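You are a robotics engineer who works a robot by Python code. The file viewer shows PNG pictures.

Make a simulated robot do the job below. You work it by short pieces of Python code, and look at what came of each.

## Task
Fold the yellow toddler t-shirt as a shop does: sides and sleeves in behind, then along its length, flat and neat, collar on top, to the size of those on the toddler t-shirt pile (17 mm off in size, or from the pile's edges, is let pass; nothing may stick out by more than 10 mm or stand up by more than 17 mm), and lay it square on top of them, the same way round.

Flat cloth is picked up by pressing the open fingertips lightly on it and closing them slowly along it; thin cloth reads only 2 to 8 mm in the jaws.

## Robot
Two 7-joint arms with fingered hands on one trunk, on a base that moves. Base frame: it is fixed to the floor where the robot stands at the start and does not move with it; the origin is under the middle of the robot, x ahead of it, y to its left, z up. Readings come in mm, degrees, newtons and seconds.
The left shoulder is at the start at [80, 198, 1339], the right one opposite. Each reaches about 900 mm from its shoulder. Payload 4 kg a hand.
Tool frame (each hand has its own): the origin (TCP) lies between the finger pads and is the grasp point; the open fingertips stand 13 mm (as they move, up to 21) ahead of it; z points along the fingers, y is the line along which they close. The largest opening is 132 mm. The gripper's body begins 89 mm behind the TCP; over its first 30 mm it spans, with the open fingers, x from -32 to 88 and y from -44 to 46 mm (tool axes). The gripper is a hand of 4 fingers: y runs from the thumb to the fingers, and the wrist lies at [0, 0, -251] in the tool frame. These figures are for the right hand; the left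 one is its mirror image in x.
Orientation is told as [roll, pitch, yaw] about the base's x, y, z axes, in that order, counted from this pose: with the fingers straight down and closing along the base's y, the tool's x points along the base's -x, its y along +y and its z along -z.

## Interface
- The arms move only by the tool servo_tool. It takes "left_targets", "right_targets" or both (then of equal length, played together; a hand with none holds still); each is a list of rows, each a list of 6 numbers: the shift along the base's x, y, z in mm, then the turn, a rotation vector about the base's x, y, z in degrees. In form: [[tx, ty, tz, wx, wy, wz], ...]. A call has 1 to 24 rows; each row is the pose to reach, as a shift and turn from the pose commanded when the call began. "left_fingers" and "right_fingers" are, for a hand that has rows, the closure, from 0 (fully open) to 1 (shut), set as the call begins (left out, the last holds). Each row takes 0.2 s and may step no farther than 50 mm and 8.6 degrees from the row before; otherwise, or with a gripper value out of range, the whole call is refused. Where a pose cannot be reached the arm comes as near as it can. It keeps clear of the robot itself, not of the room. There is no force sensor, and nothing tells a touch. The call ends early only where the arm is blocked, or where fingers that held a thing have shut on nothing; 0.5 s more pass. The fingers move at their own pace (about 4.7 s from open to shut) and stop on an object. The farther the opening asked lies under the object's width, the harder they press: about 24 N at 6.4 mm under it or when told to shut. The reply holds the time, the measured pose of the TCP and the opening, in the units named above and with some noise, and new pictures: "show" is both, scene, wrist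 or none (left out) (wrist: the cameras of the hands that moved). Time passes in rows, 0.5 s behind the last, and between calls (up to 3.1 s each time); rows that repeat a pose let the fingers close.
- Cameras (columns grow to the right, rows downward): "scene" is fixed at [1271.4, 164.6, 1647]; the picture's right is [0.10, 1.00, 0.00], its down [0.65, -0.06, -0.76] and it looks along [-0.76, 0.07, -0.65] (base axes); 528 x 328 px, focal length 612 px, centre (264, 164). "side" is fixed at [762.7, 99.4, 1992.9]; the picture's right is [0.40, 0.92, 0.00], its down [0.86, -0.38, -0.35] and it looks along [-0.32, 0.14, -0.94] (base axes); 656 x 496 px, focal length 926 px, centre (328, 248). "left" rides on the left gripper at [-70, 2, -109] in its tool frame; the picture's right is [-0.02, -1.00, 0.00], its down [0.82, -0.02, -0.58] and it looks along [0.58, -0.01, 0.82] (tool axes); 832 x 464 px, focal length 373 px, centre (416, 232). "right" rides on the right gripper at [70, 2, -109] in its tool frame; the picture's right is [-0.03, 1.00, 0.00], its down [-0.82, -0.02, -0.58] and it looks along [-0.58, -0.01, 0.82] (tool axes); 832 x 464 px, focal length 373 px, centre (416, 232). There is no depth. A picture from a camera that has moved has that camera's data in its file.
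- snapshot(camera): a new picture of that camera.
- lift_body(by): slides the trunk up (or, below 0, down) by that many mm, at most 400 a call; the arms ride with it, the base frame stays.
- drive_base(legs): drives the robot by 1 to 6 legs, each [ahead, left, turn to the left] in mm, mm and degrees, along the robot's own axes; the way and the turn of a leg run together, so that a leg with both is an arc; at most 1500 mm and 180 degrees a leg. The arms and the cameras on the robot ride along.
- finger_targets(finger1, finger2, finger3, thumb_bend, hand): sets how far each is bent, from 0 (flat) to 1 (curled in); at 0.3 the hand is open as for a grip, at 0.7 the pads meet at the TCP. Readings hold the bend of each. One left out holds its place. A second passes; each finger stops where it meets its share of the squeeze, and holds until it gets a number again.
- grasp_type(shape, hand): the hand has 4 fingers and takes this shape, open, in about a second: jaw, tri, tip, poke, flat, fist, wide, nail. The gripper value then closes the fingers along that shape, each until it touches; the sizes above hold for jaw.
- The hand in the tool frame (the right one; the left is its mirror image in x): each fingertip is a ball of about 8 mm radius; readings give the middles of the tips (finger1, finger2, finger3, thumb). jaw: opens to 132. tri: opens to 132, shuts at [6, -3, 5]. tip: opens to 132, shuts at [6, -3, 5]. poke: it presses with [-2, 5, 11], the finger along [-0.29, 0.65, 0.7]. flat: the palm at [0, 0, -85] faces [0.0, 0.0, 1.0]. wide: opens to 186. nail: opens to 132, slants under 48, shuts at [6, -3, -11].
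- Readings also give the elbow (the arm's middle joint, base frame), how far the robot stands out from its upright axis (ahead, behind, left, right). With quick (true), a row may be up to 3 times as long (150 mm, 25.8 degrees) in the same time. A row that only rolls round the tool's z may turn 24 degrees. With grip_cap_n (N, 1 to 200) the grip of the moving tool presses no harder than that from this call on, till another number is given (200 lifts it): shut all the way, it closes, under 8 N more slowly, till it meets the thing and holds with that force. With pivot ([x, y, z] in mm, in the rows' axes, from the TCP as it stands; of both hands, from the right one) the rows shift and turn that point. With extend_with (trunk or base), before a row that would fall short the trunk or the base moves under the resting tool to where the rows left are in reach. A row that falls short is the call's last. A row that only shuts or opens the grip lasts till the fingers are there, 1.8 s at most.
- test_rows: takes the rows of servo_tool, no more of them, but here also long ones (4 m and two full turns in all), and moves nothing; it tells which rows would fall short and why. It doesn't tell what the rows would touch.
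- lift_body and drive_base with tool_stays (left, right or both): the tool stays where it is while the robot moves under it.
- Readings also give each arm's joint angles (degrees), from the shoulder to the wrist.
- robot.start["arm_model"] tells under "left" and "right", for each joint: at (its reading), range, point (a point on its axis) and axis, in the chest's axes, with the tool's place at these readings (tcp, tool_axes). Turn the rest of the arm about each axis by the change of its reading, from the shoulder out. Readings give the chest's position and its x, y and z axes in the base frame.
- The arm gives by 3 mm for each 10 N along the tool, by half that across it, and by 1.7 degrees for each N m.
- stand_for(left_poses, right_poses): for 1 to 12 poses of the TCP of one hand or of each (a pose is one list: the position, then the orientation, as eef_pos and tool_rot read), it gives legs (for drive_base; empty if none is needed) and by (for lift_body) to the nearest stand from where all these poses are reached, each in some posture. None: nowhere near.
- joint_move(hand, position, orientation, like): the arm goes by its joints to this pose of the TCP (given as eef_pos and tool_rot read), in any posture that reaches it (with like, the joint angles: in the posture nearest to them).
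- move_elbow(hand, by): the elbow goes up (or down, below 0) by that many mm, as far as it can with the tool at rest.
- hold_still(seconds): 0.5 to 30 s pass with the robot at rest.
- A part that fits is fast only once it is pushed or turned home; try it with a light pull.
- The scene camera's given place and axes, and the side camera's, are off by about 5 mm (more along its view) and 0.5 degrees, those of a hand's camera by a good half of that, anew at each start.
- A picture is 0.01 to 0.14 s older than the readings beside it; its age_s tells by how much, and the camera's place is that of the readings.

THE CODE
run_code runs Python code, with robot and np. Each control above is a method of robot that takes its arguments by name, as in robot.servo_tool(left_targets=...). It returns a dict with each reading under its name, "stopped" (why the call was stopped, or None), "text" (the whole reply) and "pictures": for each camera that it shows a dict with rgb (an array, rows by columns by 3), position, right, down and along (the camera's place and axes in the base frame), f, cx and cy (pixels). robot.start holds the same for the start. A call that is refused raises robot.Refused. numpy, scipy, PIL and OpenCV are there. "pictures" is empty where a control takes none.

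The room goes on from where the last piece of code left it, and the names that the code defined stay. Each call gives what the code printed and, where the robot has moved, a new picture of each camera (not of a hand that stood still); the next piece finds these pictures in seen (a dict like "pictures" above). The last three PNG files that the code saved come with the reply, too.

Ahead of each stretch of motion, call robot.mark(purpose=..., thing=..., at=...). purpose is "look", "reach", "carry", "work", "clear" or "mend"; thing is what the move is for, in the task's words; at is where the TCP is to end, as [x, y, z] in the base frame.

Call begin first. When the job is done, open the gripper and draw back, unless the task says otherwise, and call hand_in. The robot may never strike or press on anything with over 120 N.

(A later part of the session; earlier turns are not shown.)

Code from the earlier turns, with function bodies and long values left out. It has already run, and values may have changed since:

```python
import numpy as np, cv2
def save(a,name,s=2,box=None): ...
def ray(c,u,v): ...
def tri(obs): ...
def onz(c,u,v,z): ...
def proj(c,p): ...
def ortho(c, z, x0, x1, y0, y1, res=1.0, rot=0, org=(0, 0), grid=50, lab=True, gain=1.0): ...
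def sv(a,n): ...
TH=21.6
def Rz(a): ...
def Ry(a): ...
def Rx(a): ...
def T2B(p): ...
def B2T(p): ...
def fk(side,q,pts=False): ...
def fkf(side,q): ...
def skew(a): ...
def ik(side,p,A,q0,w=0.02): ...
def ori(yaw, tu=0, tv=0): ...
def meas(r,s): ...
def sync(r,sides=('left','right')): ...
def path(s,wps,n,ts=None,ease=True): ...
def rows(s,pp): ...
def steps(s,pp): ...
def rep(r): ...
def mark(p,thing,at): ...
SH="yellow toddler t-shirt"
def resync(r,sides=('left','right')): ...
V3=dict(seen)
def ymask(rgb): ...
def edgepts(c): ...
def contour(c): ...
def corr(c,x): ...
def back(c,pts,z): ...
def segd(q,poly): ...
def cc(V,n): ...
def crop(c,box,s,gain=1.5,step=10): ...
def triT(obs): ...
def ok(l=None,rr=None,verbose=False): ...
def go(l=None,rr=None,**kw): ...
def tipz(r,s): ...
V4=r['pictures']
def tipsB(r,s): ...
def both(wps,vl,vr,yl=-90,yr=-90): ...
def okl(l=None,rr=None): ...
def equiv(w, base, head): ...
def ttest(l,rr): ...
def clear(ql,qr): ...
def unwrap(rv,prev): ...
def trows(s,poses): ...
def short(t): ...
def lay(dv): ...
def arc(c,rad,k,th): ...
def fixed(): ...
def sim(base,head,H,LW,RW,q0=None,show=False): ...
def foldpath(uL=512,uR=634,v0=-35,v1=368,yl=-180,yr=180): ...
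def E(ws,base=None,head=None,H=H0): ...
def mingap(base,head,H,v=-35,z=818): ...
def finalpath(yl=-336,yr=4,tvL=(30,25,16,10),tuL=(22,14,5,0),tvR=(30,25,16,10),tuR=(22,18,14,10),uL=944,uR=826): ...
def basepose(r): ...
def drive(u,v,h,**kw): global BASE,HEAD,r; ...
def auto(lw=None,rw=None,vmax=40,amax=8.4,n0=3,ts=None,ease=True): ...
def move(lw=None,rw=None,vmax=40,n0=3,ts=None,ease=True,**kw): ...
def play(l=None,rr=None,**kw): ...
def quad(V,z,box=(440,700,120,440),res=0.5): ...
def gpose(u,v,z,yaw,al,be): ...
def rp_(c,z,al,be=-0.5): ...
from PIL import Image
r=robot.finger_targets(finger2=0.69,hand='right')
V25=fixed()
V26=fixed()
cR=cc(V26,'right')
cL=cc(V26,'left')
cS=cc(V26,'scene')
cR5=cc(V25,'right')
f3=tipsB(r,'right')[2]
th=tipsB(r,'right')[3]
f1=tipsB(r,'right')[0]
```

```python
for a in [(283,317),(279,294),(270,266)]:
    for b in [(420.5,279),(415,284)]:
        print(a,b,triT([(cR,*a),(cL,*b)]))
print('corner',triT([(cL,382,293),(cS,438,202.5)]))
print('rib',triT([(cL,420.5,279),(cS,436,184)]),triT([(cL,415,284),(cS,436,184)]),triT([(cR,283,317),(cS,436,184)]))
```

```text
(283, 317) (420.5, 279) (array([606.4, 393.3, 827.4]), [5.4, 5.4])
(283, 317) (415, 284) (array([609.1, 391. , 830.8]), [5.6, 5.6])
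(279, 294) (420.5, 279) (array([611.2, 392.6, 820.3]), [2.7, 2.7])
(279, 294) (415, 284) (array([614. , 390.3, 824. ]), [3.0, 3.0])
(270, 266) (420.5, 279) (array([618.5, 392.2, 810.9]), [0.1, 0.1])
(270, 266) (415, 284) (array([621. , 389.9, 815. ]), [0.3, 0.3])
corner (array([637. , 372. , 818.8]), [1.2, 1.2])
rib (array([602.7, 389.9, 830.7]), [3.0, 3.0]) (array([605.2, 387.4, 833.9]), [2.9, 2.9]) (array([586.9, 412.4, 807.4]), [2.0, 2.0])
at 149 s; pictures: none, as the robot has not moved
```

```python
mark('mend',SH,[532,350,917])
move([gpose(532,350,917,-160,5,1)],[gpose(620,329,843.5,152,22,-1)],n0=4)
print('tips R',[np.round(B2T(p),1) for p in tipsB(r,'right')])
V27=fixed()
for n in ('left','right'):
    V27[n]=robot.snapshot(camera=n)['pictures'][n]
sv(crop(cc(V27,'scene'),(330,110,528,260),6),'c.png')
sv(crop(cc(V27,'right'),(100,60,640,464),2,gain=2.0,step=20),'a.png')
sv(crop(cc(V27,'left'),(300,130,560,420),4,gain=2.0),'b.png')
```

```text
rows 4
t 150.9 stopped None chest z 1330.6
left [532.2 349.4 916.8] err [ 0.2 -0.6 -0.2] aerr [-0.   0.1  0.1] open 0.0 q [ -22.  -27.   73.   66.   61. -142.  -26.]
   tips y [17.4 11.5 -4.8 -1.4] z [4.7 6.7 6.1 4.5] lowest [905.3 903.4 902.6 903.9] bend [0.65, 0.68, 0.71, 0.7]
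right [620.3 329.  844.2] err [ 0.3 -0.   0.7] aerr [-0.2  0.  -0. ] open 1.5 q [-23.  20.  47.  18. 128. 137. -53.]
   tips y [ 10.2   9.  -71.1  -7.5] z [4.  4.6 6.  3.3] lowest [836.2 835.5 804.  830.2] bend [0.7, 0.69, 0.32, 0.68]
tips R [array([630.3, 310.5, 844.2]), array([599.3, 329.5, 843.5]), array([636.4, 393.1, 812. ]), array([638.7, 324.9, 838.2])]
at 151 s; pictures: scene, left, side, c.png, a.png, b.png
```

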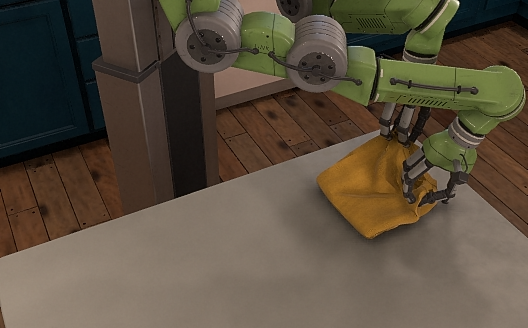

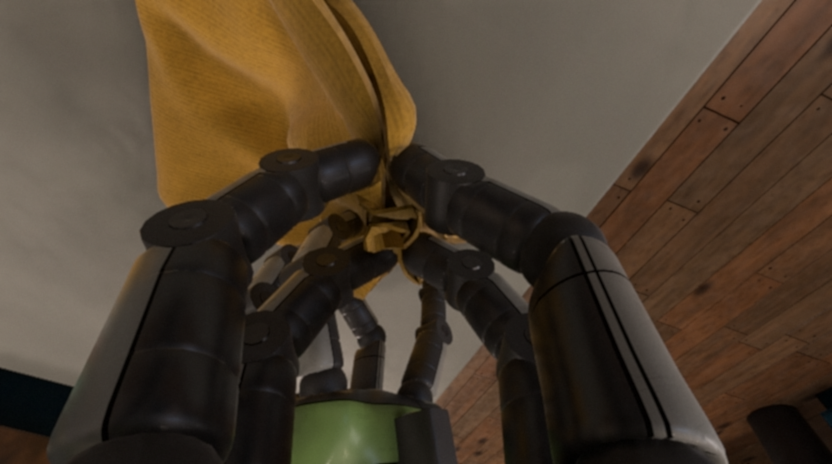

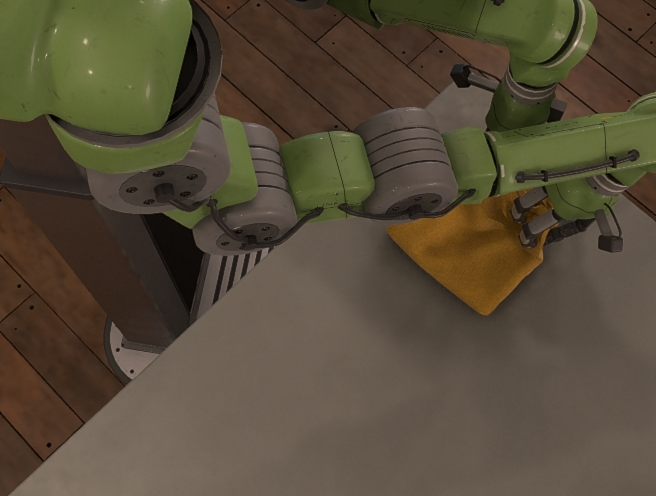

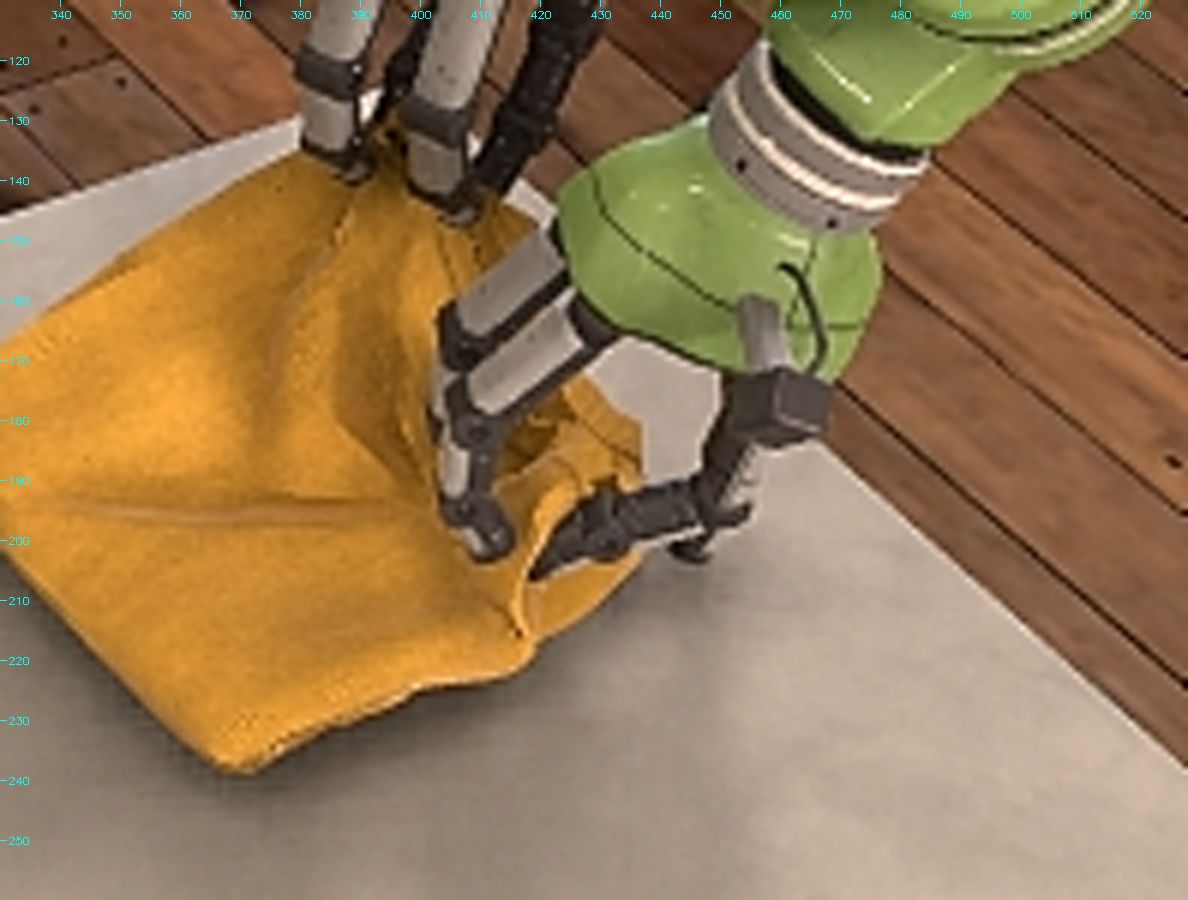

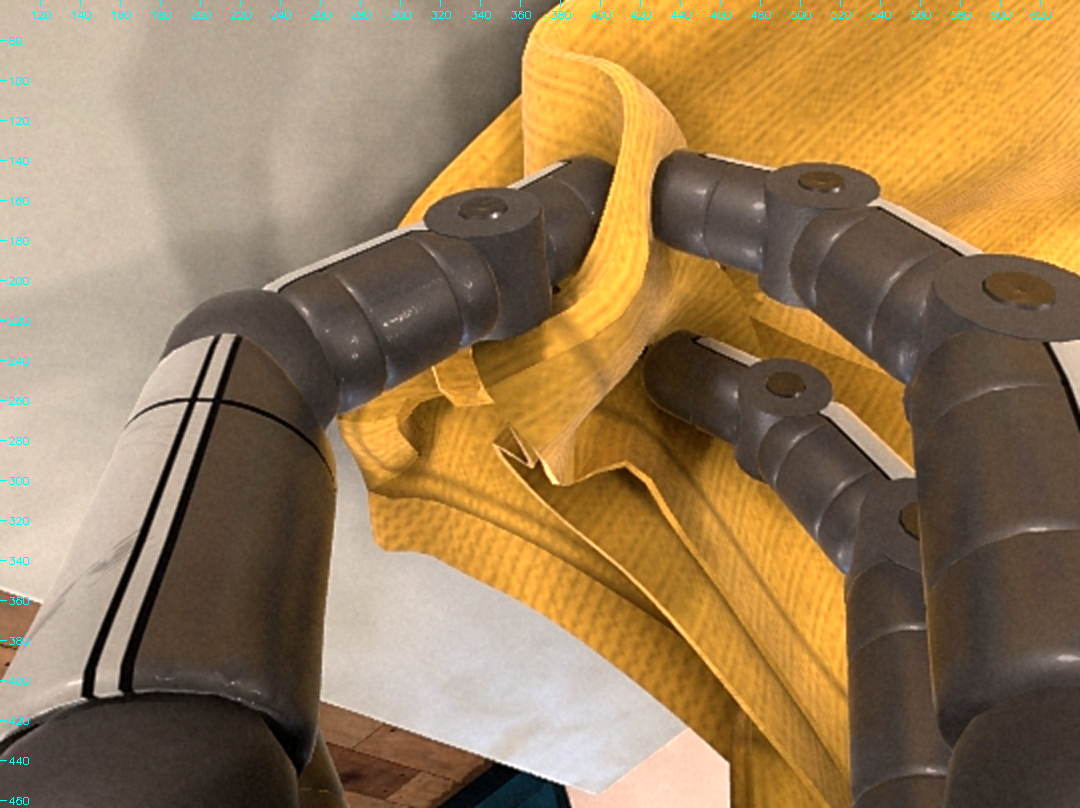

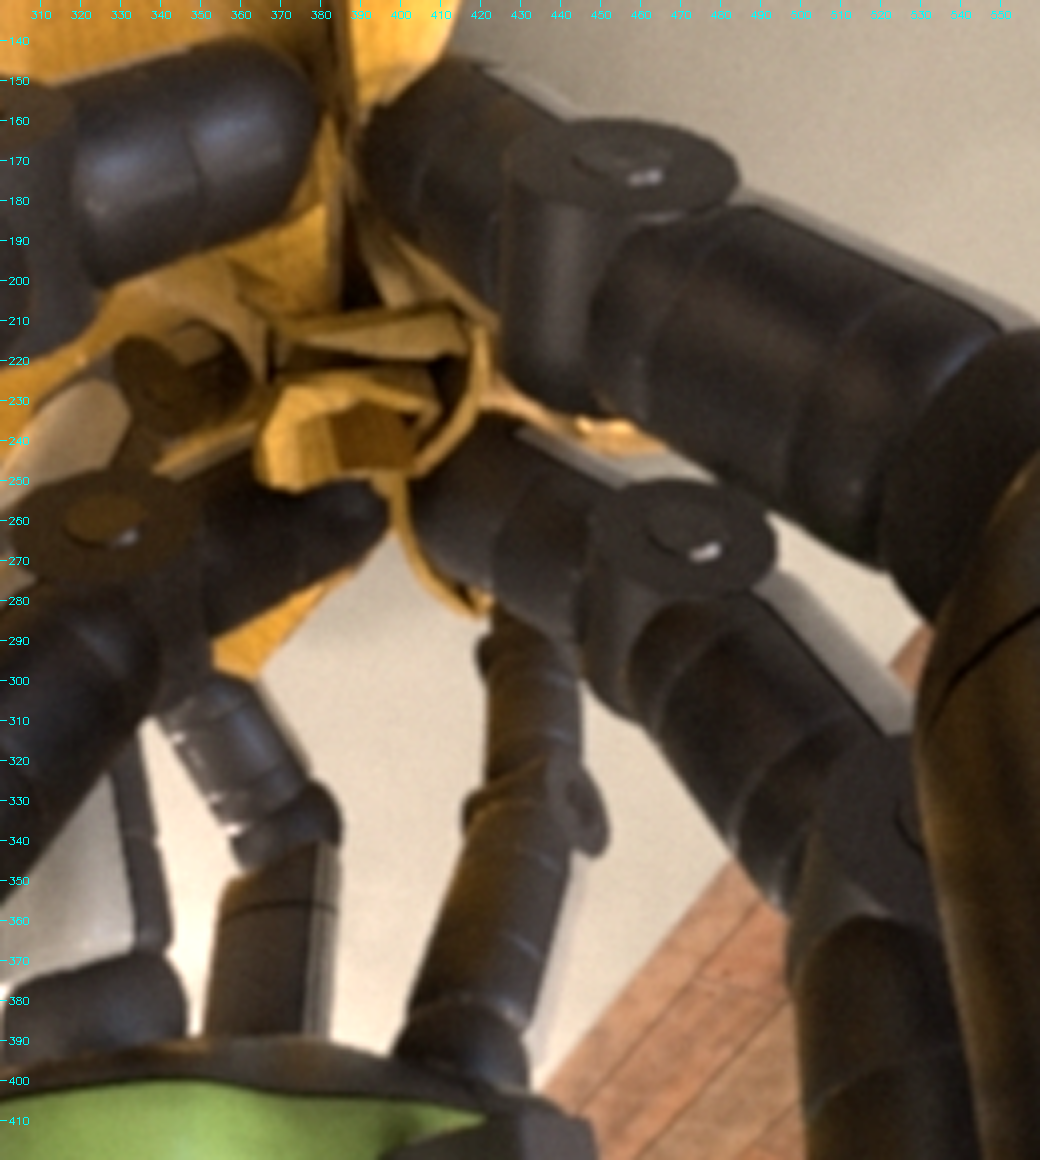

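```python
cR=cc(V27,'right');cL=cc(V27,'left');cS=cc(V27,'scene')
print(triT([(cR,289,333),(cS,436.5,181)]),triT([(cR,289,333),(cL,460,239)]),triT([(cS,436.5,181),(cL,460,239)]))
print(triT([(cR,284,308),(cS,436.5,187)]))
for z in (812,820,830,840):
    print(z,[np.round(p,0) for p in back(cR,[(289,333),(284,308),(269,270),(300,172)],z)],[np.round(p,0) for p in back(cS,[(436.5,181),(436.5,188),(437,203)],z)])
sv(crop(cS,(400,160,470,230),14,gain=1.3,step=5),'c.png')
sv(crop(cR,(240,120,420,360),6,gain=2.2,step=10),'a.png')
cD=cc(V27,'side');sv(crop(cD,(490,170,610,280),9,gain=1.6,step=10),'b.png')
```

```text
(array([586.8, 410.8, 817.2]), [1.2, 1.2]) (array([594.6, 403.7, 824. ]), [1.6, 1.6]) (array([592.8, 402.3, 826.6]), [1.1, 1.1])
(array([598.2, 402.7, 814.1]), [0.8, 0.8])
812 [array([584., 413., 812.]), array([598., 404., 812.]), array([618., 392., 812.]), array([643., 354., 812.])] [array([581., 416., 812.]), array([598., 403., 812.]), array([632., 377., 812.])]
820 [array([591., 408., 820.]), array([604., 399., 820.]), array([623., 389., 820.]), array([647., 352., 820.])] [array([588., 409., 820.]), array([604., 396., 820.]), array([638., 370., 820.])]
830 [array([600., 402., 830.]), array([612., 393., 830.]), array([630., 384., 830.]), array([651., 350., 830.])] [array([595., 401., 830.]), array([612., 388., 830.]), array([645., 362., 830.])]
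840 [array([608., 395., 840.]), array([619., 388., 840.]), array([636., 379., 840.]), array([656., 348., 840.])] [array([603., 392., 840.]), array([619., 379., 840.]), array([652., 354., 840.])]
at 151 s; pictures: c.png, a.png, b.png
```

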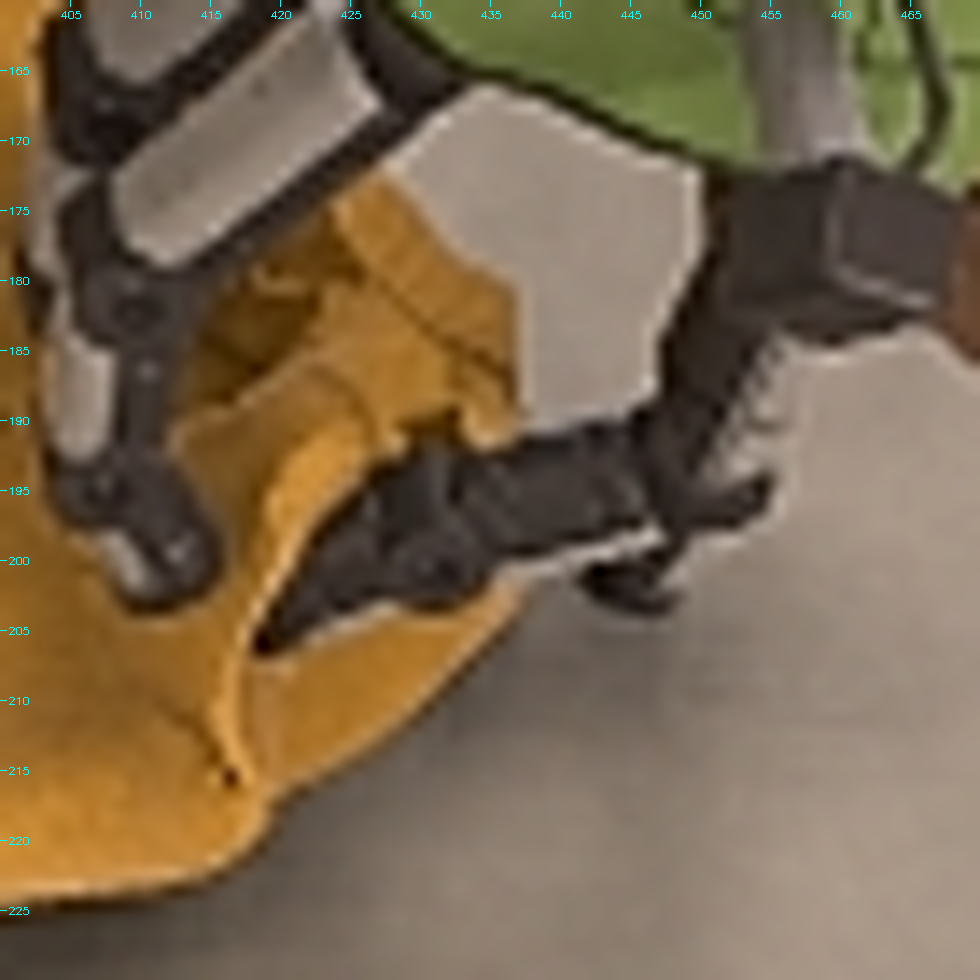

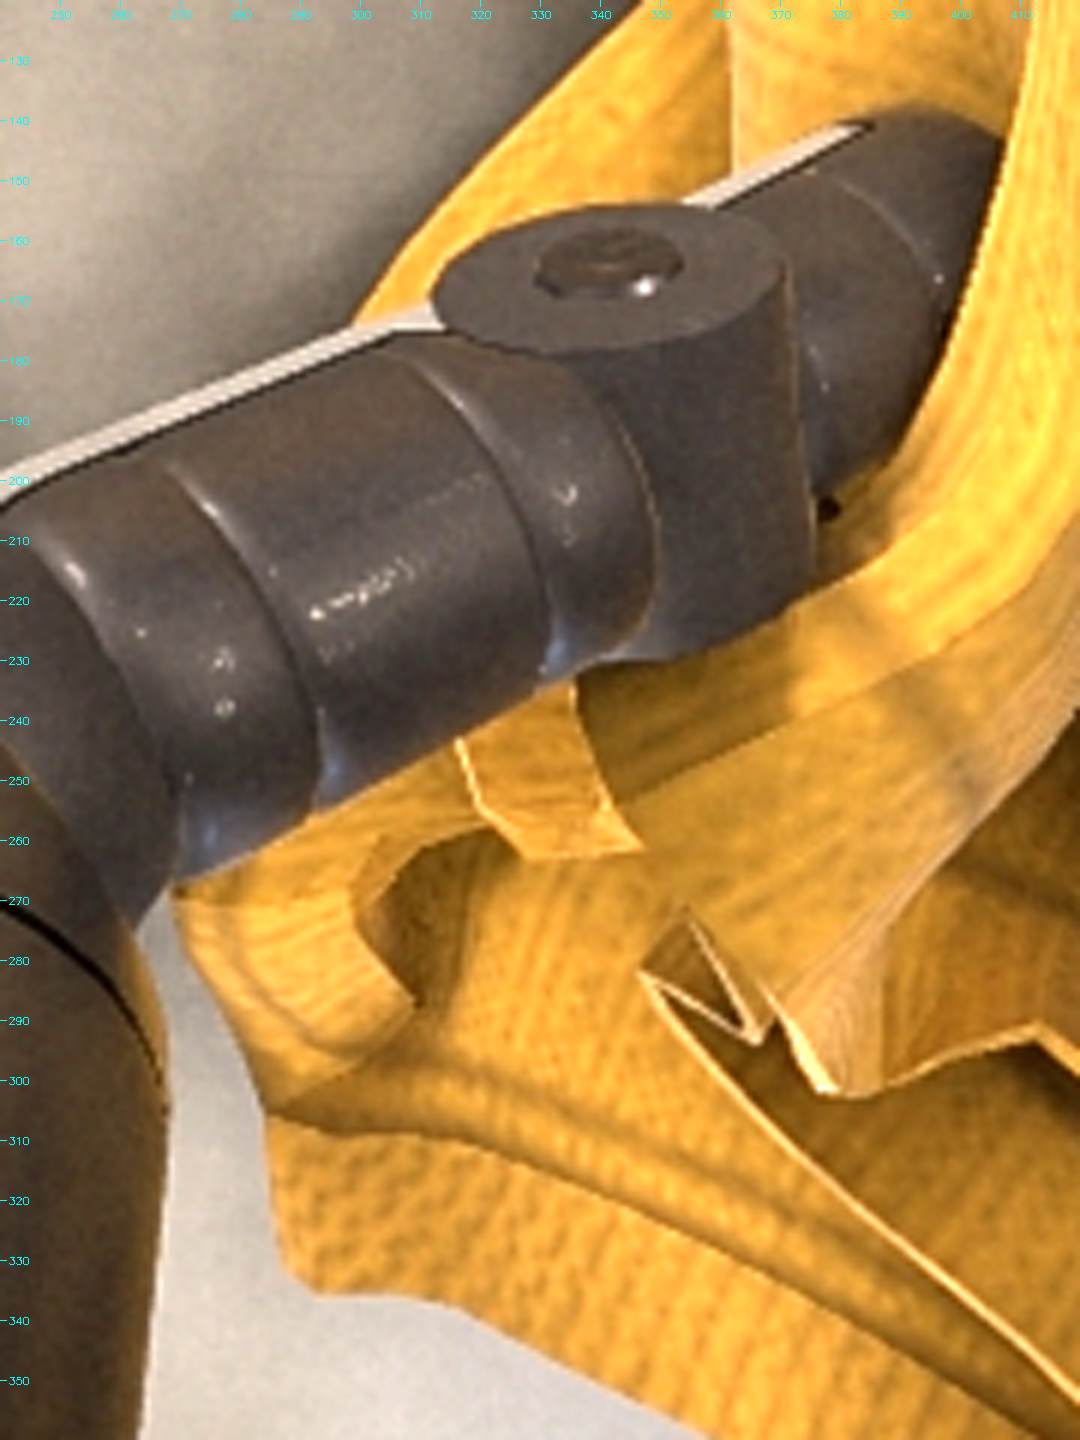

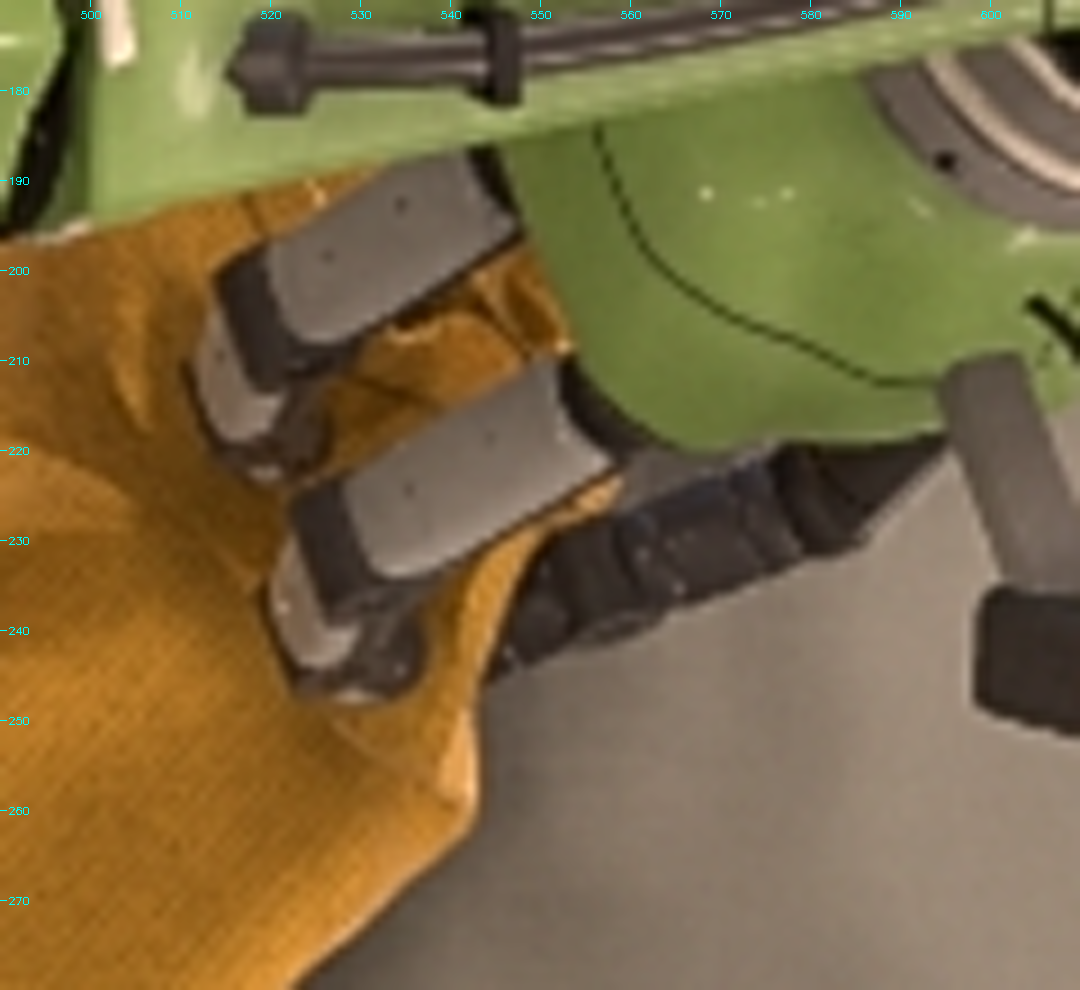

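```python
names=[k for k,v in globals().items() if isinstance(v,dict) and any(n in v for n in('left','right','side','scene')) and any(isinstance(x,dict) and 'rgb' in x for x in v.values())]
print(names)
cand=[]
for k in names:
    for n in ('left','right'):
        V=globals()[k]
        if n in V and isinstance(V[n],dict) and 'rgb' in V[n]:
            im=V[n]['rgb'].astype(int)
            g=((im[...,1]>im[...,0]+12)&(im[...,1]>im[...,2]+5)).mean()
            try:
                p=proj(cc(V,n),T2B([890,-272,835]))
            except Exception as e: p=None
            if p is not None and 0<p[0]<832 and 0<p[1]<464: print(k,n,round(g,3),p)
```

```text
['seen', 'P', 'V0', 'V1', 'V2', 'V3', 'V4', 'V5', 'V6', 'V7', 'V8', 'V9', 'V10', 'V11', 'V12', 'Vp', 'V13', 'Vq', 'V14', 'V15', 'V16', 'V17', 'V18', 'V19', 'V20', 'V21', 'V22', 'V23', 'V24', 'V25', 'V26', 'V27']
V1 right 0.006 [112.1 401.2]
V2 right 0.001 [184.2 405.5]
V3 right 0.045 [324.6 299.7]
V4 right 0.053 [431.2 330.3]
V9 right 0.019 [721.3 406.7]
V10 right 0.015 [735.9 419.4]
V11 right 0.013 [686.5 440.5]
at 151 s; pictures: none, as the robot has not moved
```

```python
a=ortho(cc(V3,'right'),835,760,1020,-420,-120,res=0.33,rot=TH,grid=20,gain=1.8)
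b=ortho(cc(V4,'right'),835,760,1020,-420,-120,res=0.33,rot=TH,grid=20,gain=1.8)
sv(a,'a.png');sv(b,'b.png')
sv(np.clip(np.array(Image.fromarray(V4['right']['rgb']).resize((1664,928),Image.LANCZOS))*1.6,0,255).astype(np.uint8),'c.png')
```

```text
at 151 s; pictures: a.png, b.png, c.png
```

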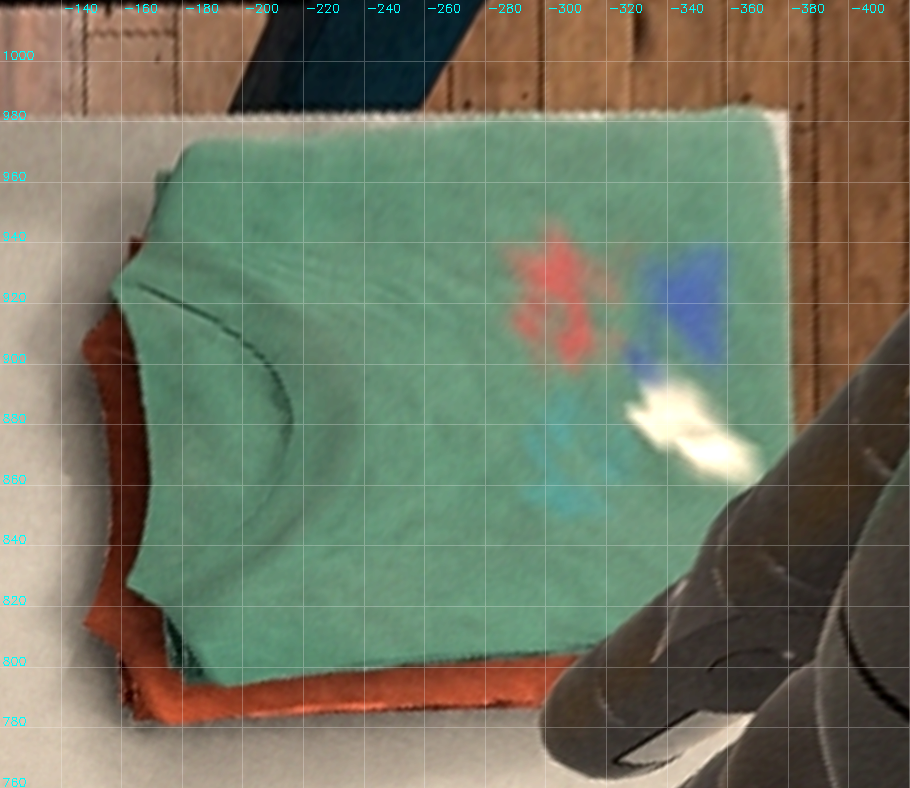

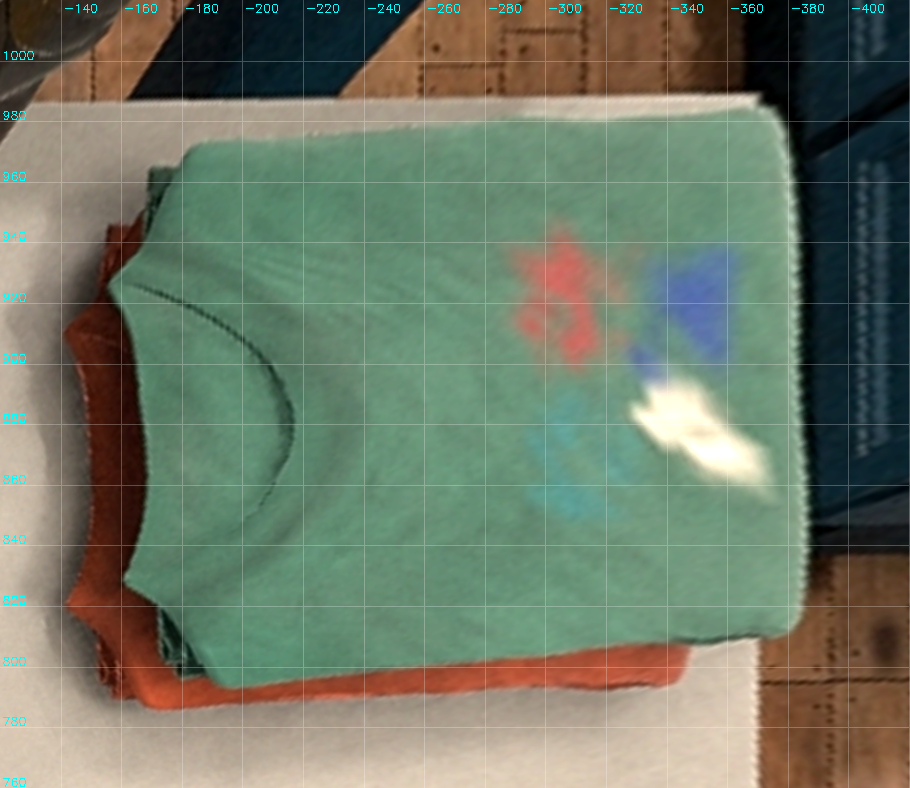

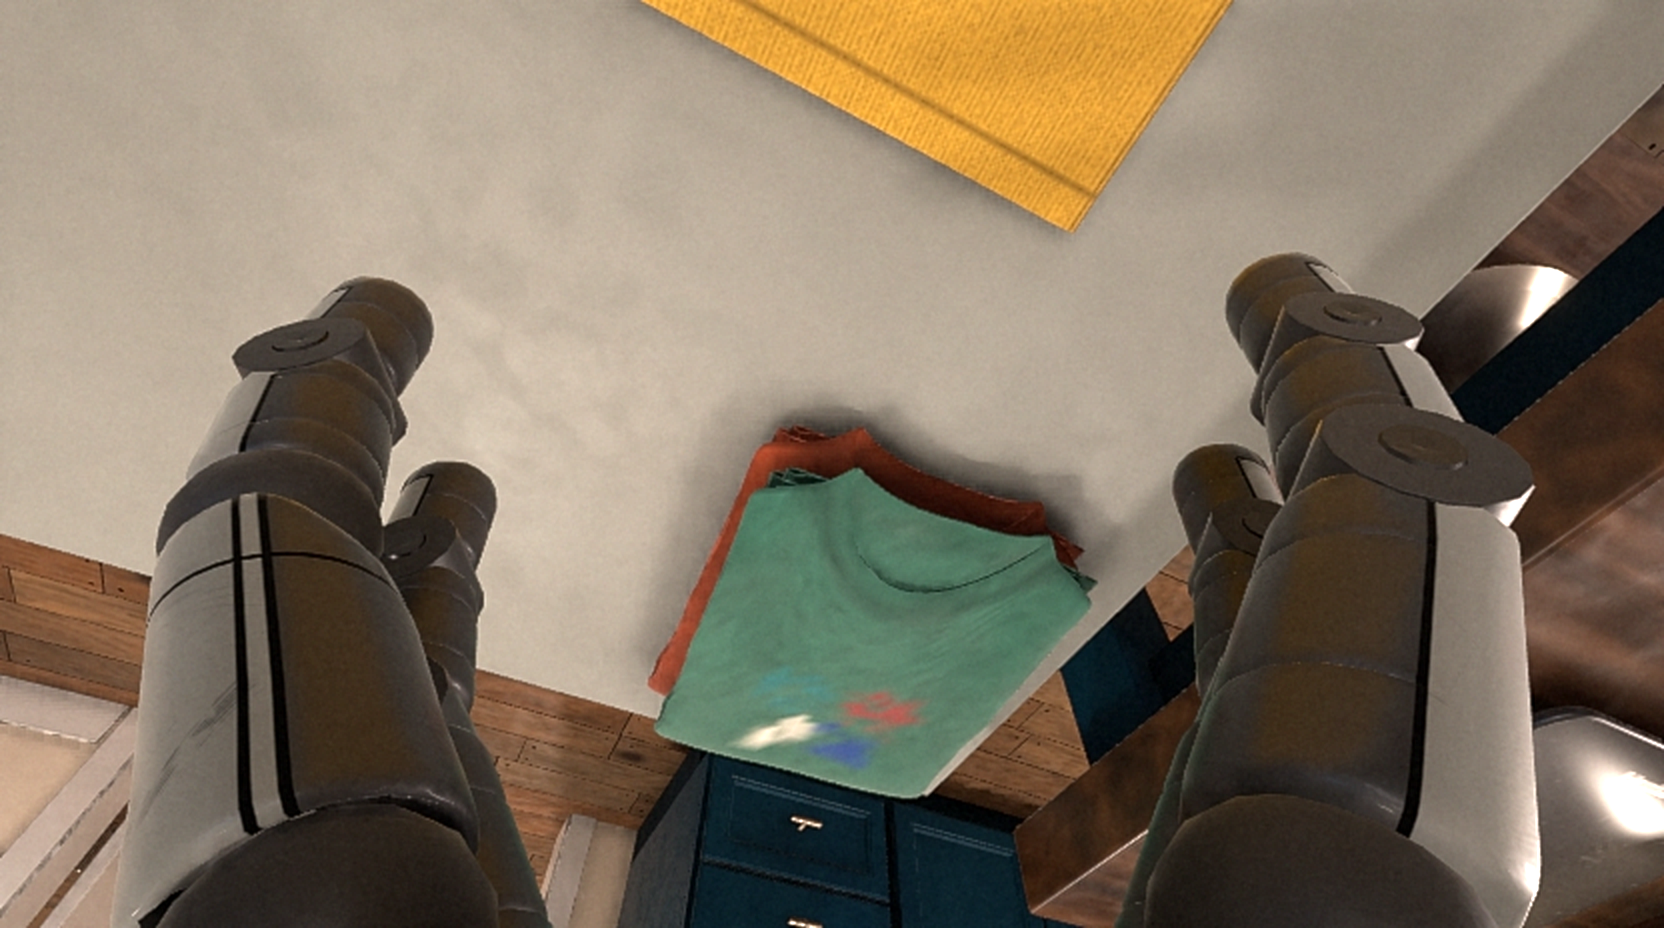

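```python
print(triT([(cD,559,224),(cS,437.5,201.5)]))
for z in (805,815,825,835):
    P3=back(cS,[(437,203),(430,210),(421,217)],z)
    print(z,[np.round(p) for p in P3],[proj(cD,T2B(p)) for p in P3],[proj(cR,T2B(p)) for p in P3])
print(proj(cD,tipsB(r,'right')[3]),proj(cD,tipsB(r,'right')[0]),proj(cD,tipsB(r,'right')[2]))
```

```text
(array([636.3, 370.1, 822. ]), [1.5, 1.5])
805 [array([627., 382., 805.]), array([637., 358., 805.]), array([644., 330., 805.])] [array([557.8, 218.1]), array([551.4, 234.2]), array([542.4, 250.8])] [array([270.8, 234. ]), array([301.5, 182.7]), array([344.2, 125.6])]
815 [array([634., 374., 815.]), array([644., 350., 815.]), array([651., 323., 815.])] [array([559.6, 222.7]), array([553.2, 238.8]), array([544.3, 255.4])] [array([275.8, 224.2]), array([309.2, 168.4]), array([355.8, 105.9])]
825 [array([642., 366., 825.]), array([651., 342., 825.]), array([658., 315., 825.])] [array([561.5, 227.4]), array([555.1, 243.4]), array([546.3, 260.1])] [array([281.8, 212.6]), array([318.4, 151.2]), array([369.8,  82.1])]
835 [array([649., 358., 835.]), array([658., 334., 835.]), array([665., 307., 835.])] [array([563.4, 232.2]), array([557.1, 248.2]), array([548.3, 264.9])] [array([289. , 198.4]), array([329.7, 130.1]), array([387.1,  52.6])]
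[542.4 242.4] [531.6 243.7] [569.1 215.5]
at 151 s; pictures: none, as the robot has not moved
```

```python
mark('mend',SH,[611,321,841.5])
move(None,[gpose(619,329,841.6,152,22,-1),gpose(610,321,841.5,152,22,-1)],n0=5)
print('tips R',[np.round(B2T(p),1) for p in tipsB(r,'right')])
V28=fixed()
for n in ('left','right'):
    V28[n]=robot.snapshot(camera=n)['pictures'][n]
sv(crop(cc(V28,'scene'),(400,160,470,230),14,gain=1.3,step=5),'c.png')
sv(crop(cc(V28,'right'),(200,100,500,400),4,gain=2.0,step=20),'a.png')
sv(crop(cc(V28,'left'),(300,130,560,420),4,gain=2.0),'b.png')
```

```text
rows 5
t 152.7 stopped None chest z 1330.3
left [532.3 349.6 916.6] err [ 0.3 -0.4 -0.4] aerr [ 0.  -0.   0.1] open 0.0 q [ -22.  -27.   72.   67.   61. -143.  -26.]
   tips y [17.4 11.5 -4.8 -1.4] z [4.7 6.7 6.1 4.5] lowest [905.1 903.2 902.4 903.7] bend [0.65, 0.68, 0.71, 0.7]
right [610.4 321.2 841.4] err [ 0.4  0.2 -0.1] aerr [-0.1 -0.  -0. ] open 1.5 q [-24.  16.  51.  19. 128. 137. -52.]
   tips y [ 10.2   9.  -71.1  -7.5] z [4.  4.6 6.  3.3] lowest [833.4 832.7 801.4 827.4] bend [0.7, 0.69, 0.32, 0.68]
tips R [array([620.4, 302.8, 841.4]), array([589.5, 321.7, 840.7]), array([626.6, 385.4, 809.4]), array([628.9, 317.2, 835.4])]
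at 153 s; pictures: scene, right, side, c.png, a.png, b.png
```

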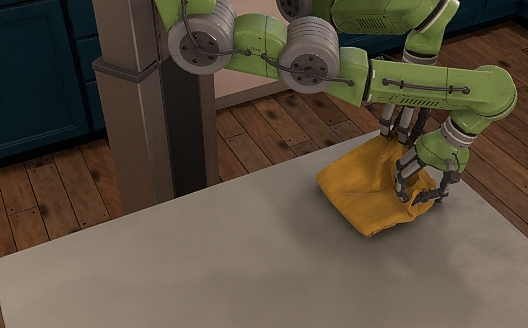

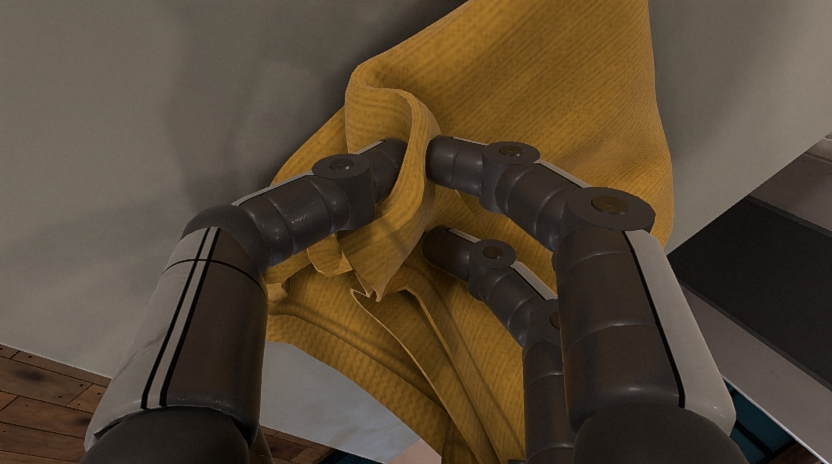

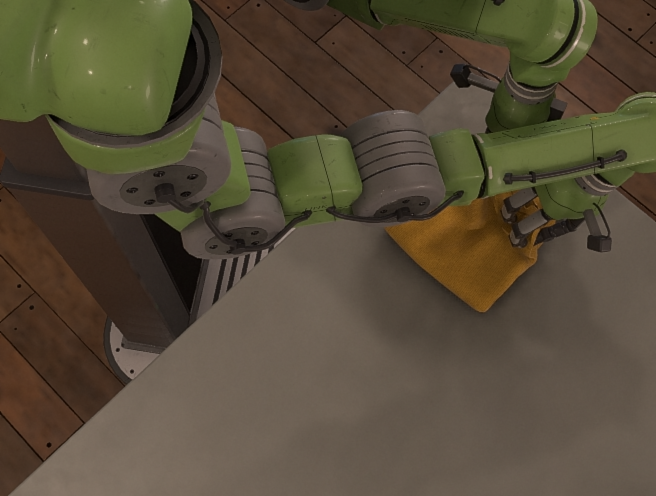

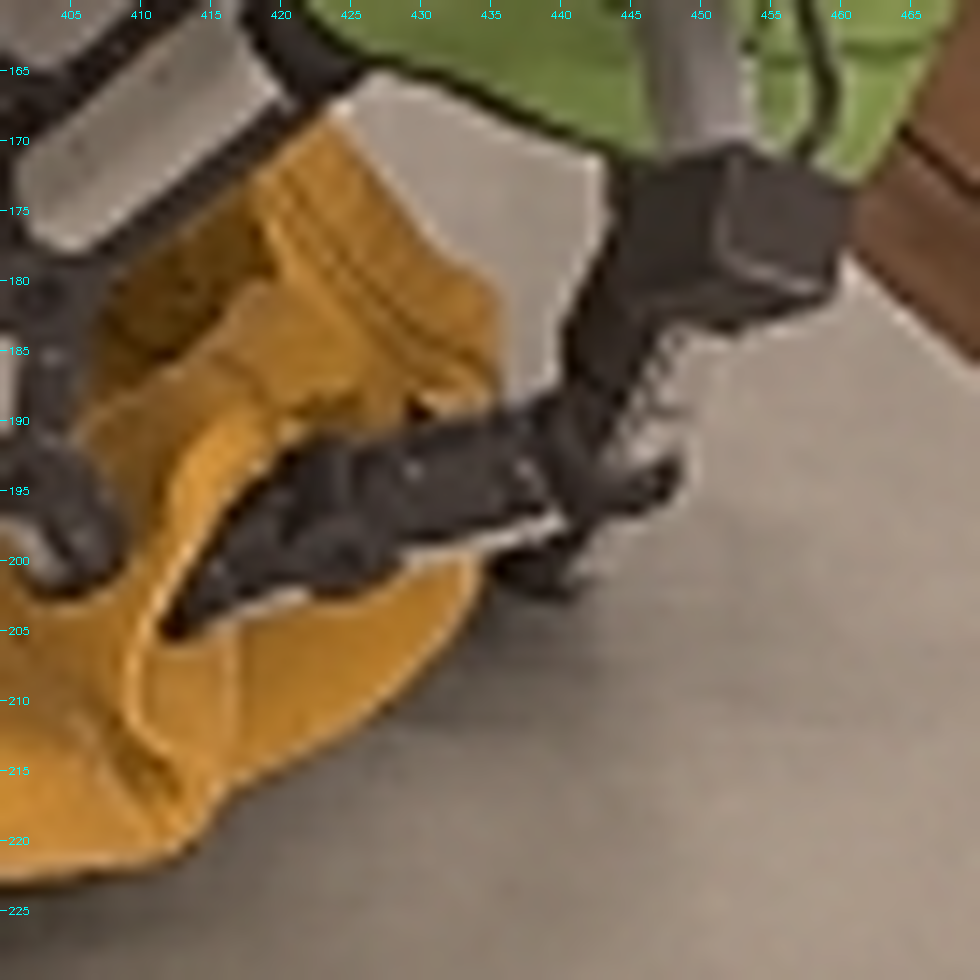

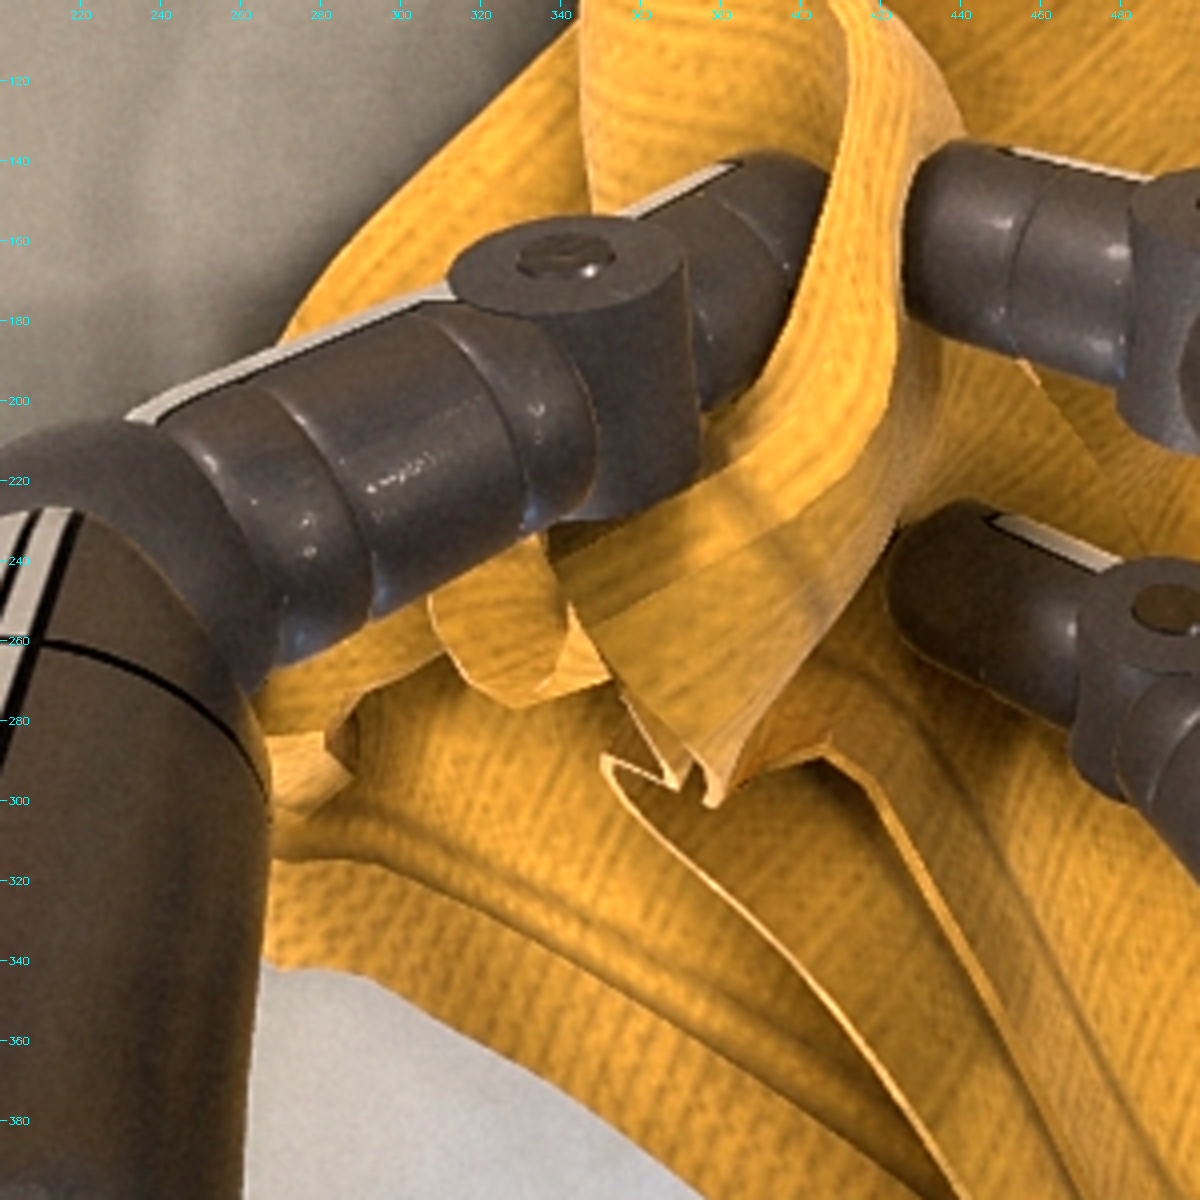

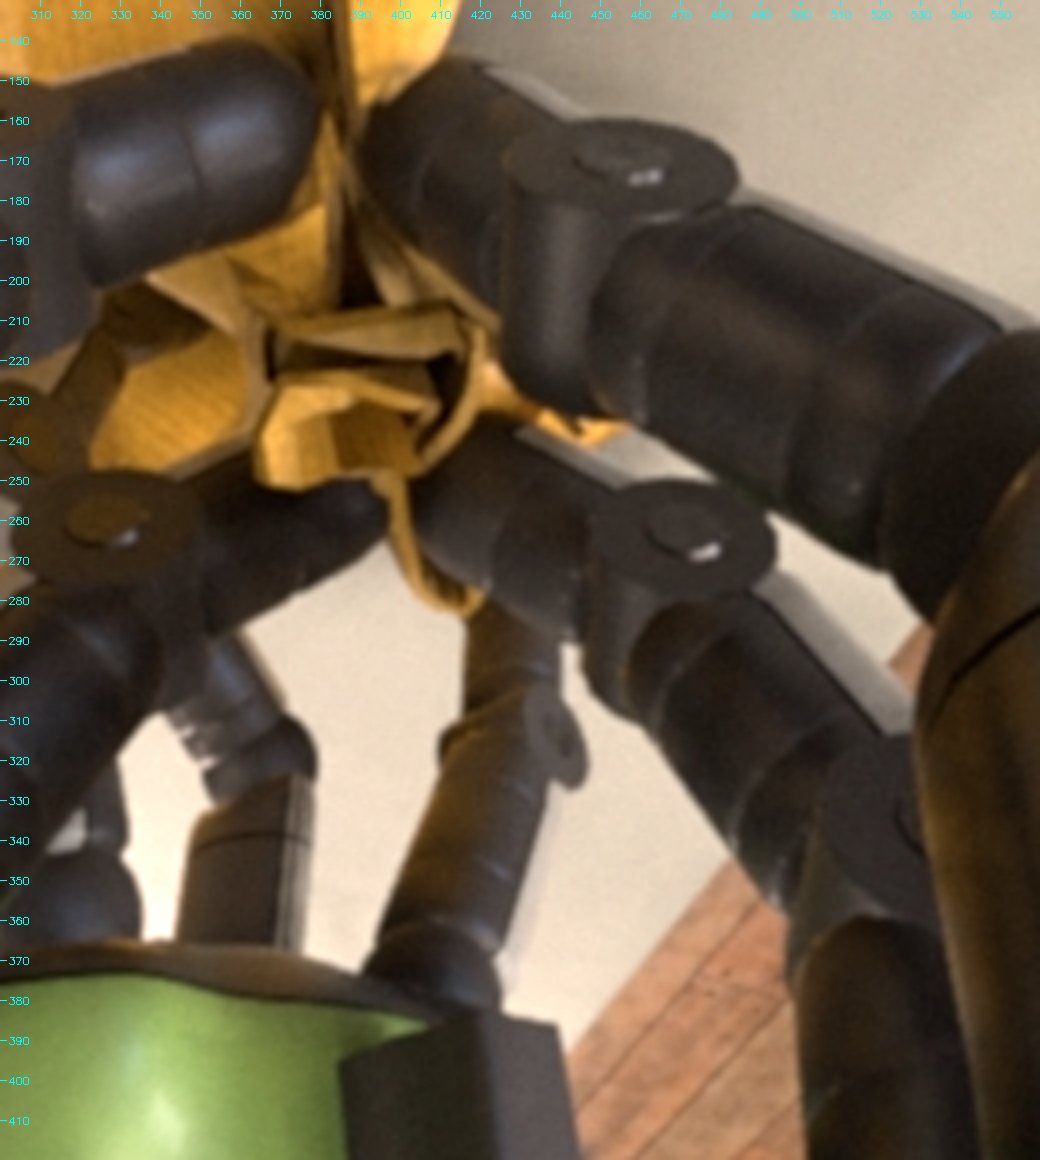

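```python
r=robot.finger_targets(finger3=0.46,hand='right')
print(r['stopped'],r['right_bend'],r['right_fingertips'],r['right_opening'])
print('tips R',[np.round(B2T(p),1) for p in tipsB(r,'right')])
def look():
    V=fixed()
    for n in ('left','right'):
        V[n]=robot.snapshot(camera=n)['pictures'][n]
    return V
V29=look()
sv(crop(cc(V29,'scene'),(395,160,465,230),14,gain=1.3,step=5),'c.png')
sv(crop(cc(V29,'right'),(200,100,500,400),4,gain=2.0,step=20),'a.png')
sv(crop(cc(V29,'left'),(300,130,560,420),4,gain=2.0),'b.png')
```

```text
None [0.7, 0.69, 0.43, 0.68] [[17.9, 10.2, 4.0], [-18.4, 9.0, 4.6], [-17.1, -52.1, 6.3], [18.1, -7.5, 3.3]] 1.5
tips R [array([620.5, 302.6, 841.6]), array([589.5, 321.5, 840.9]), array([618.4, 369.4, 816.3]), array([628.9, 316.9, 835.6])]
at 157 s; pictures: scene, side, c.png, a.png, b.png
```

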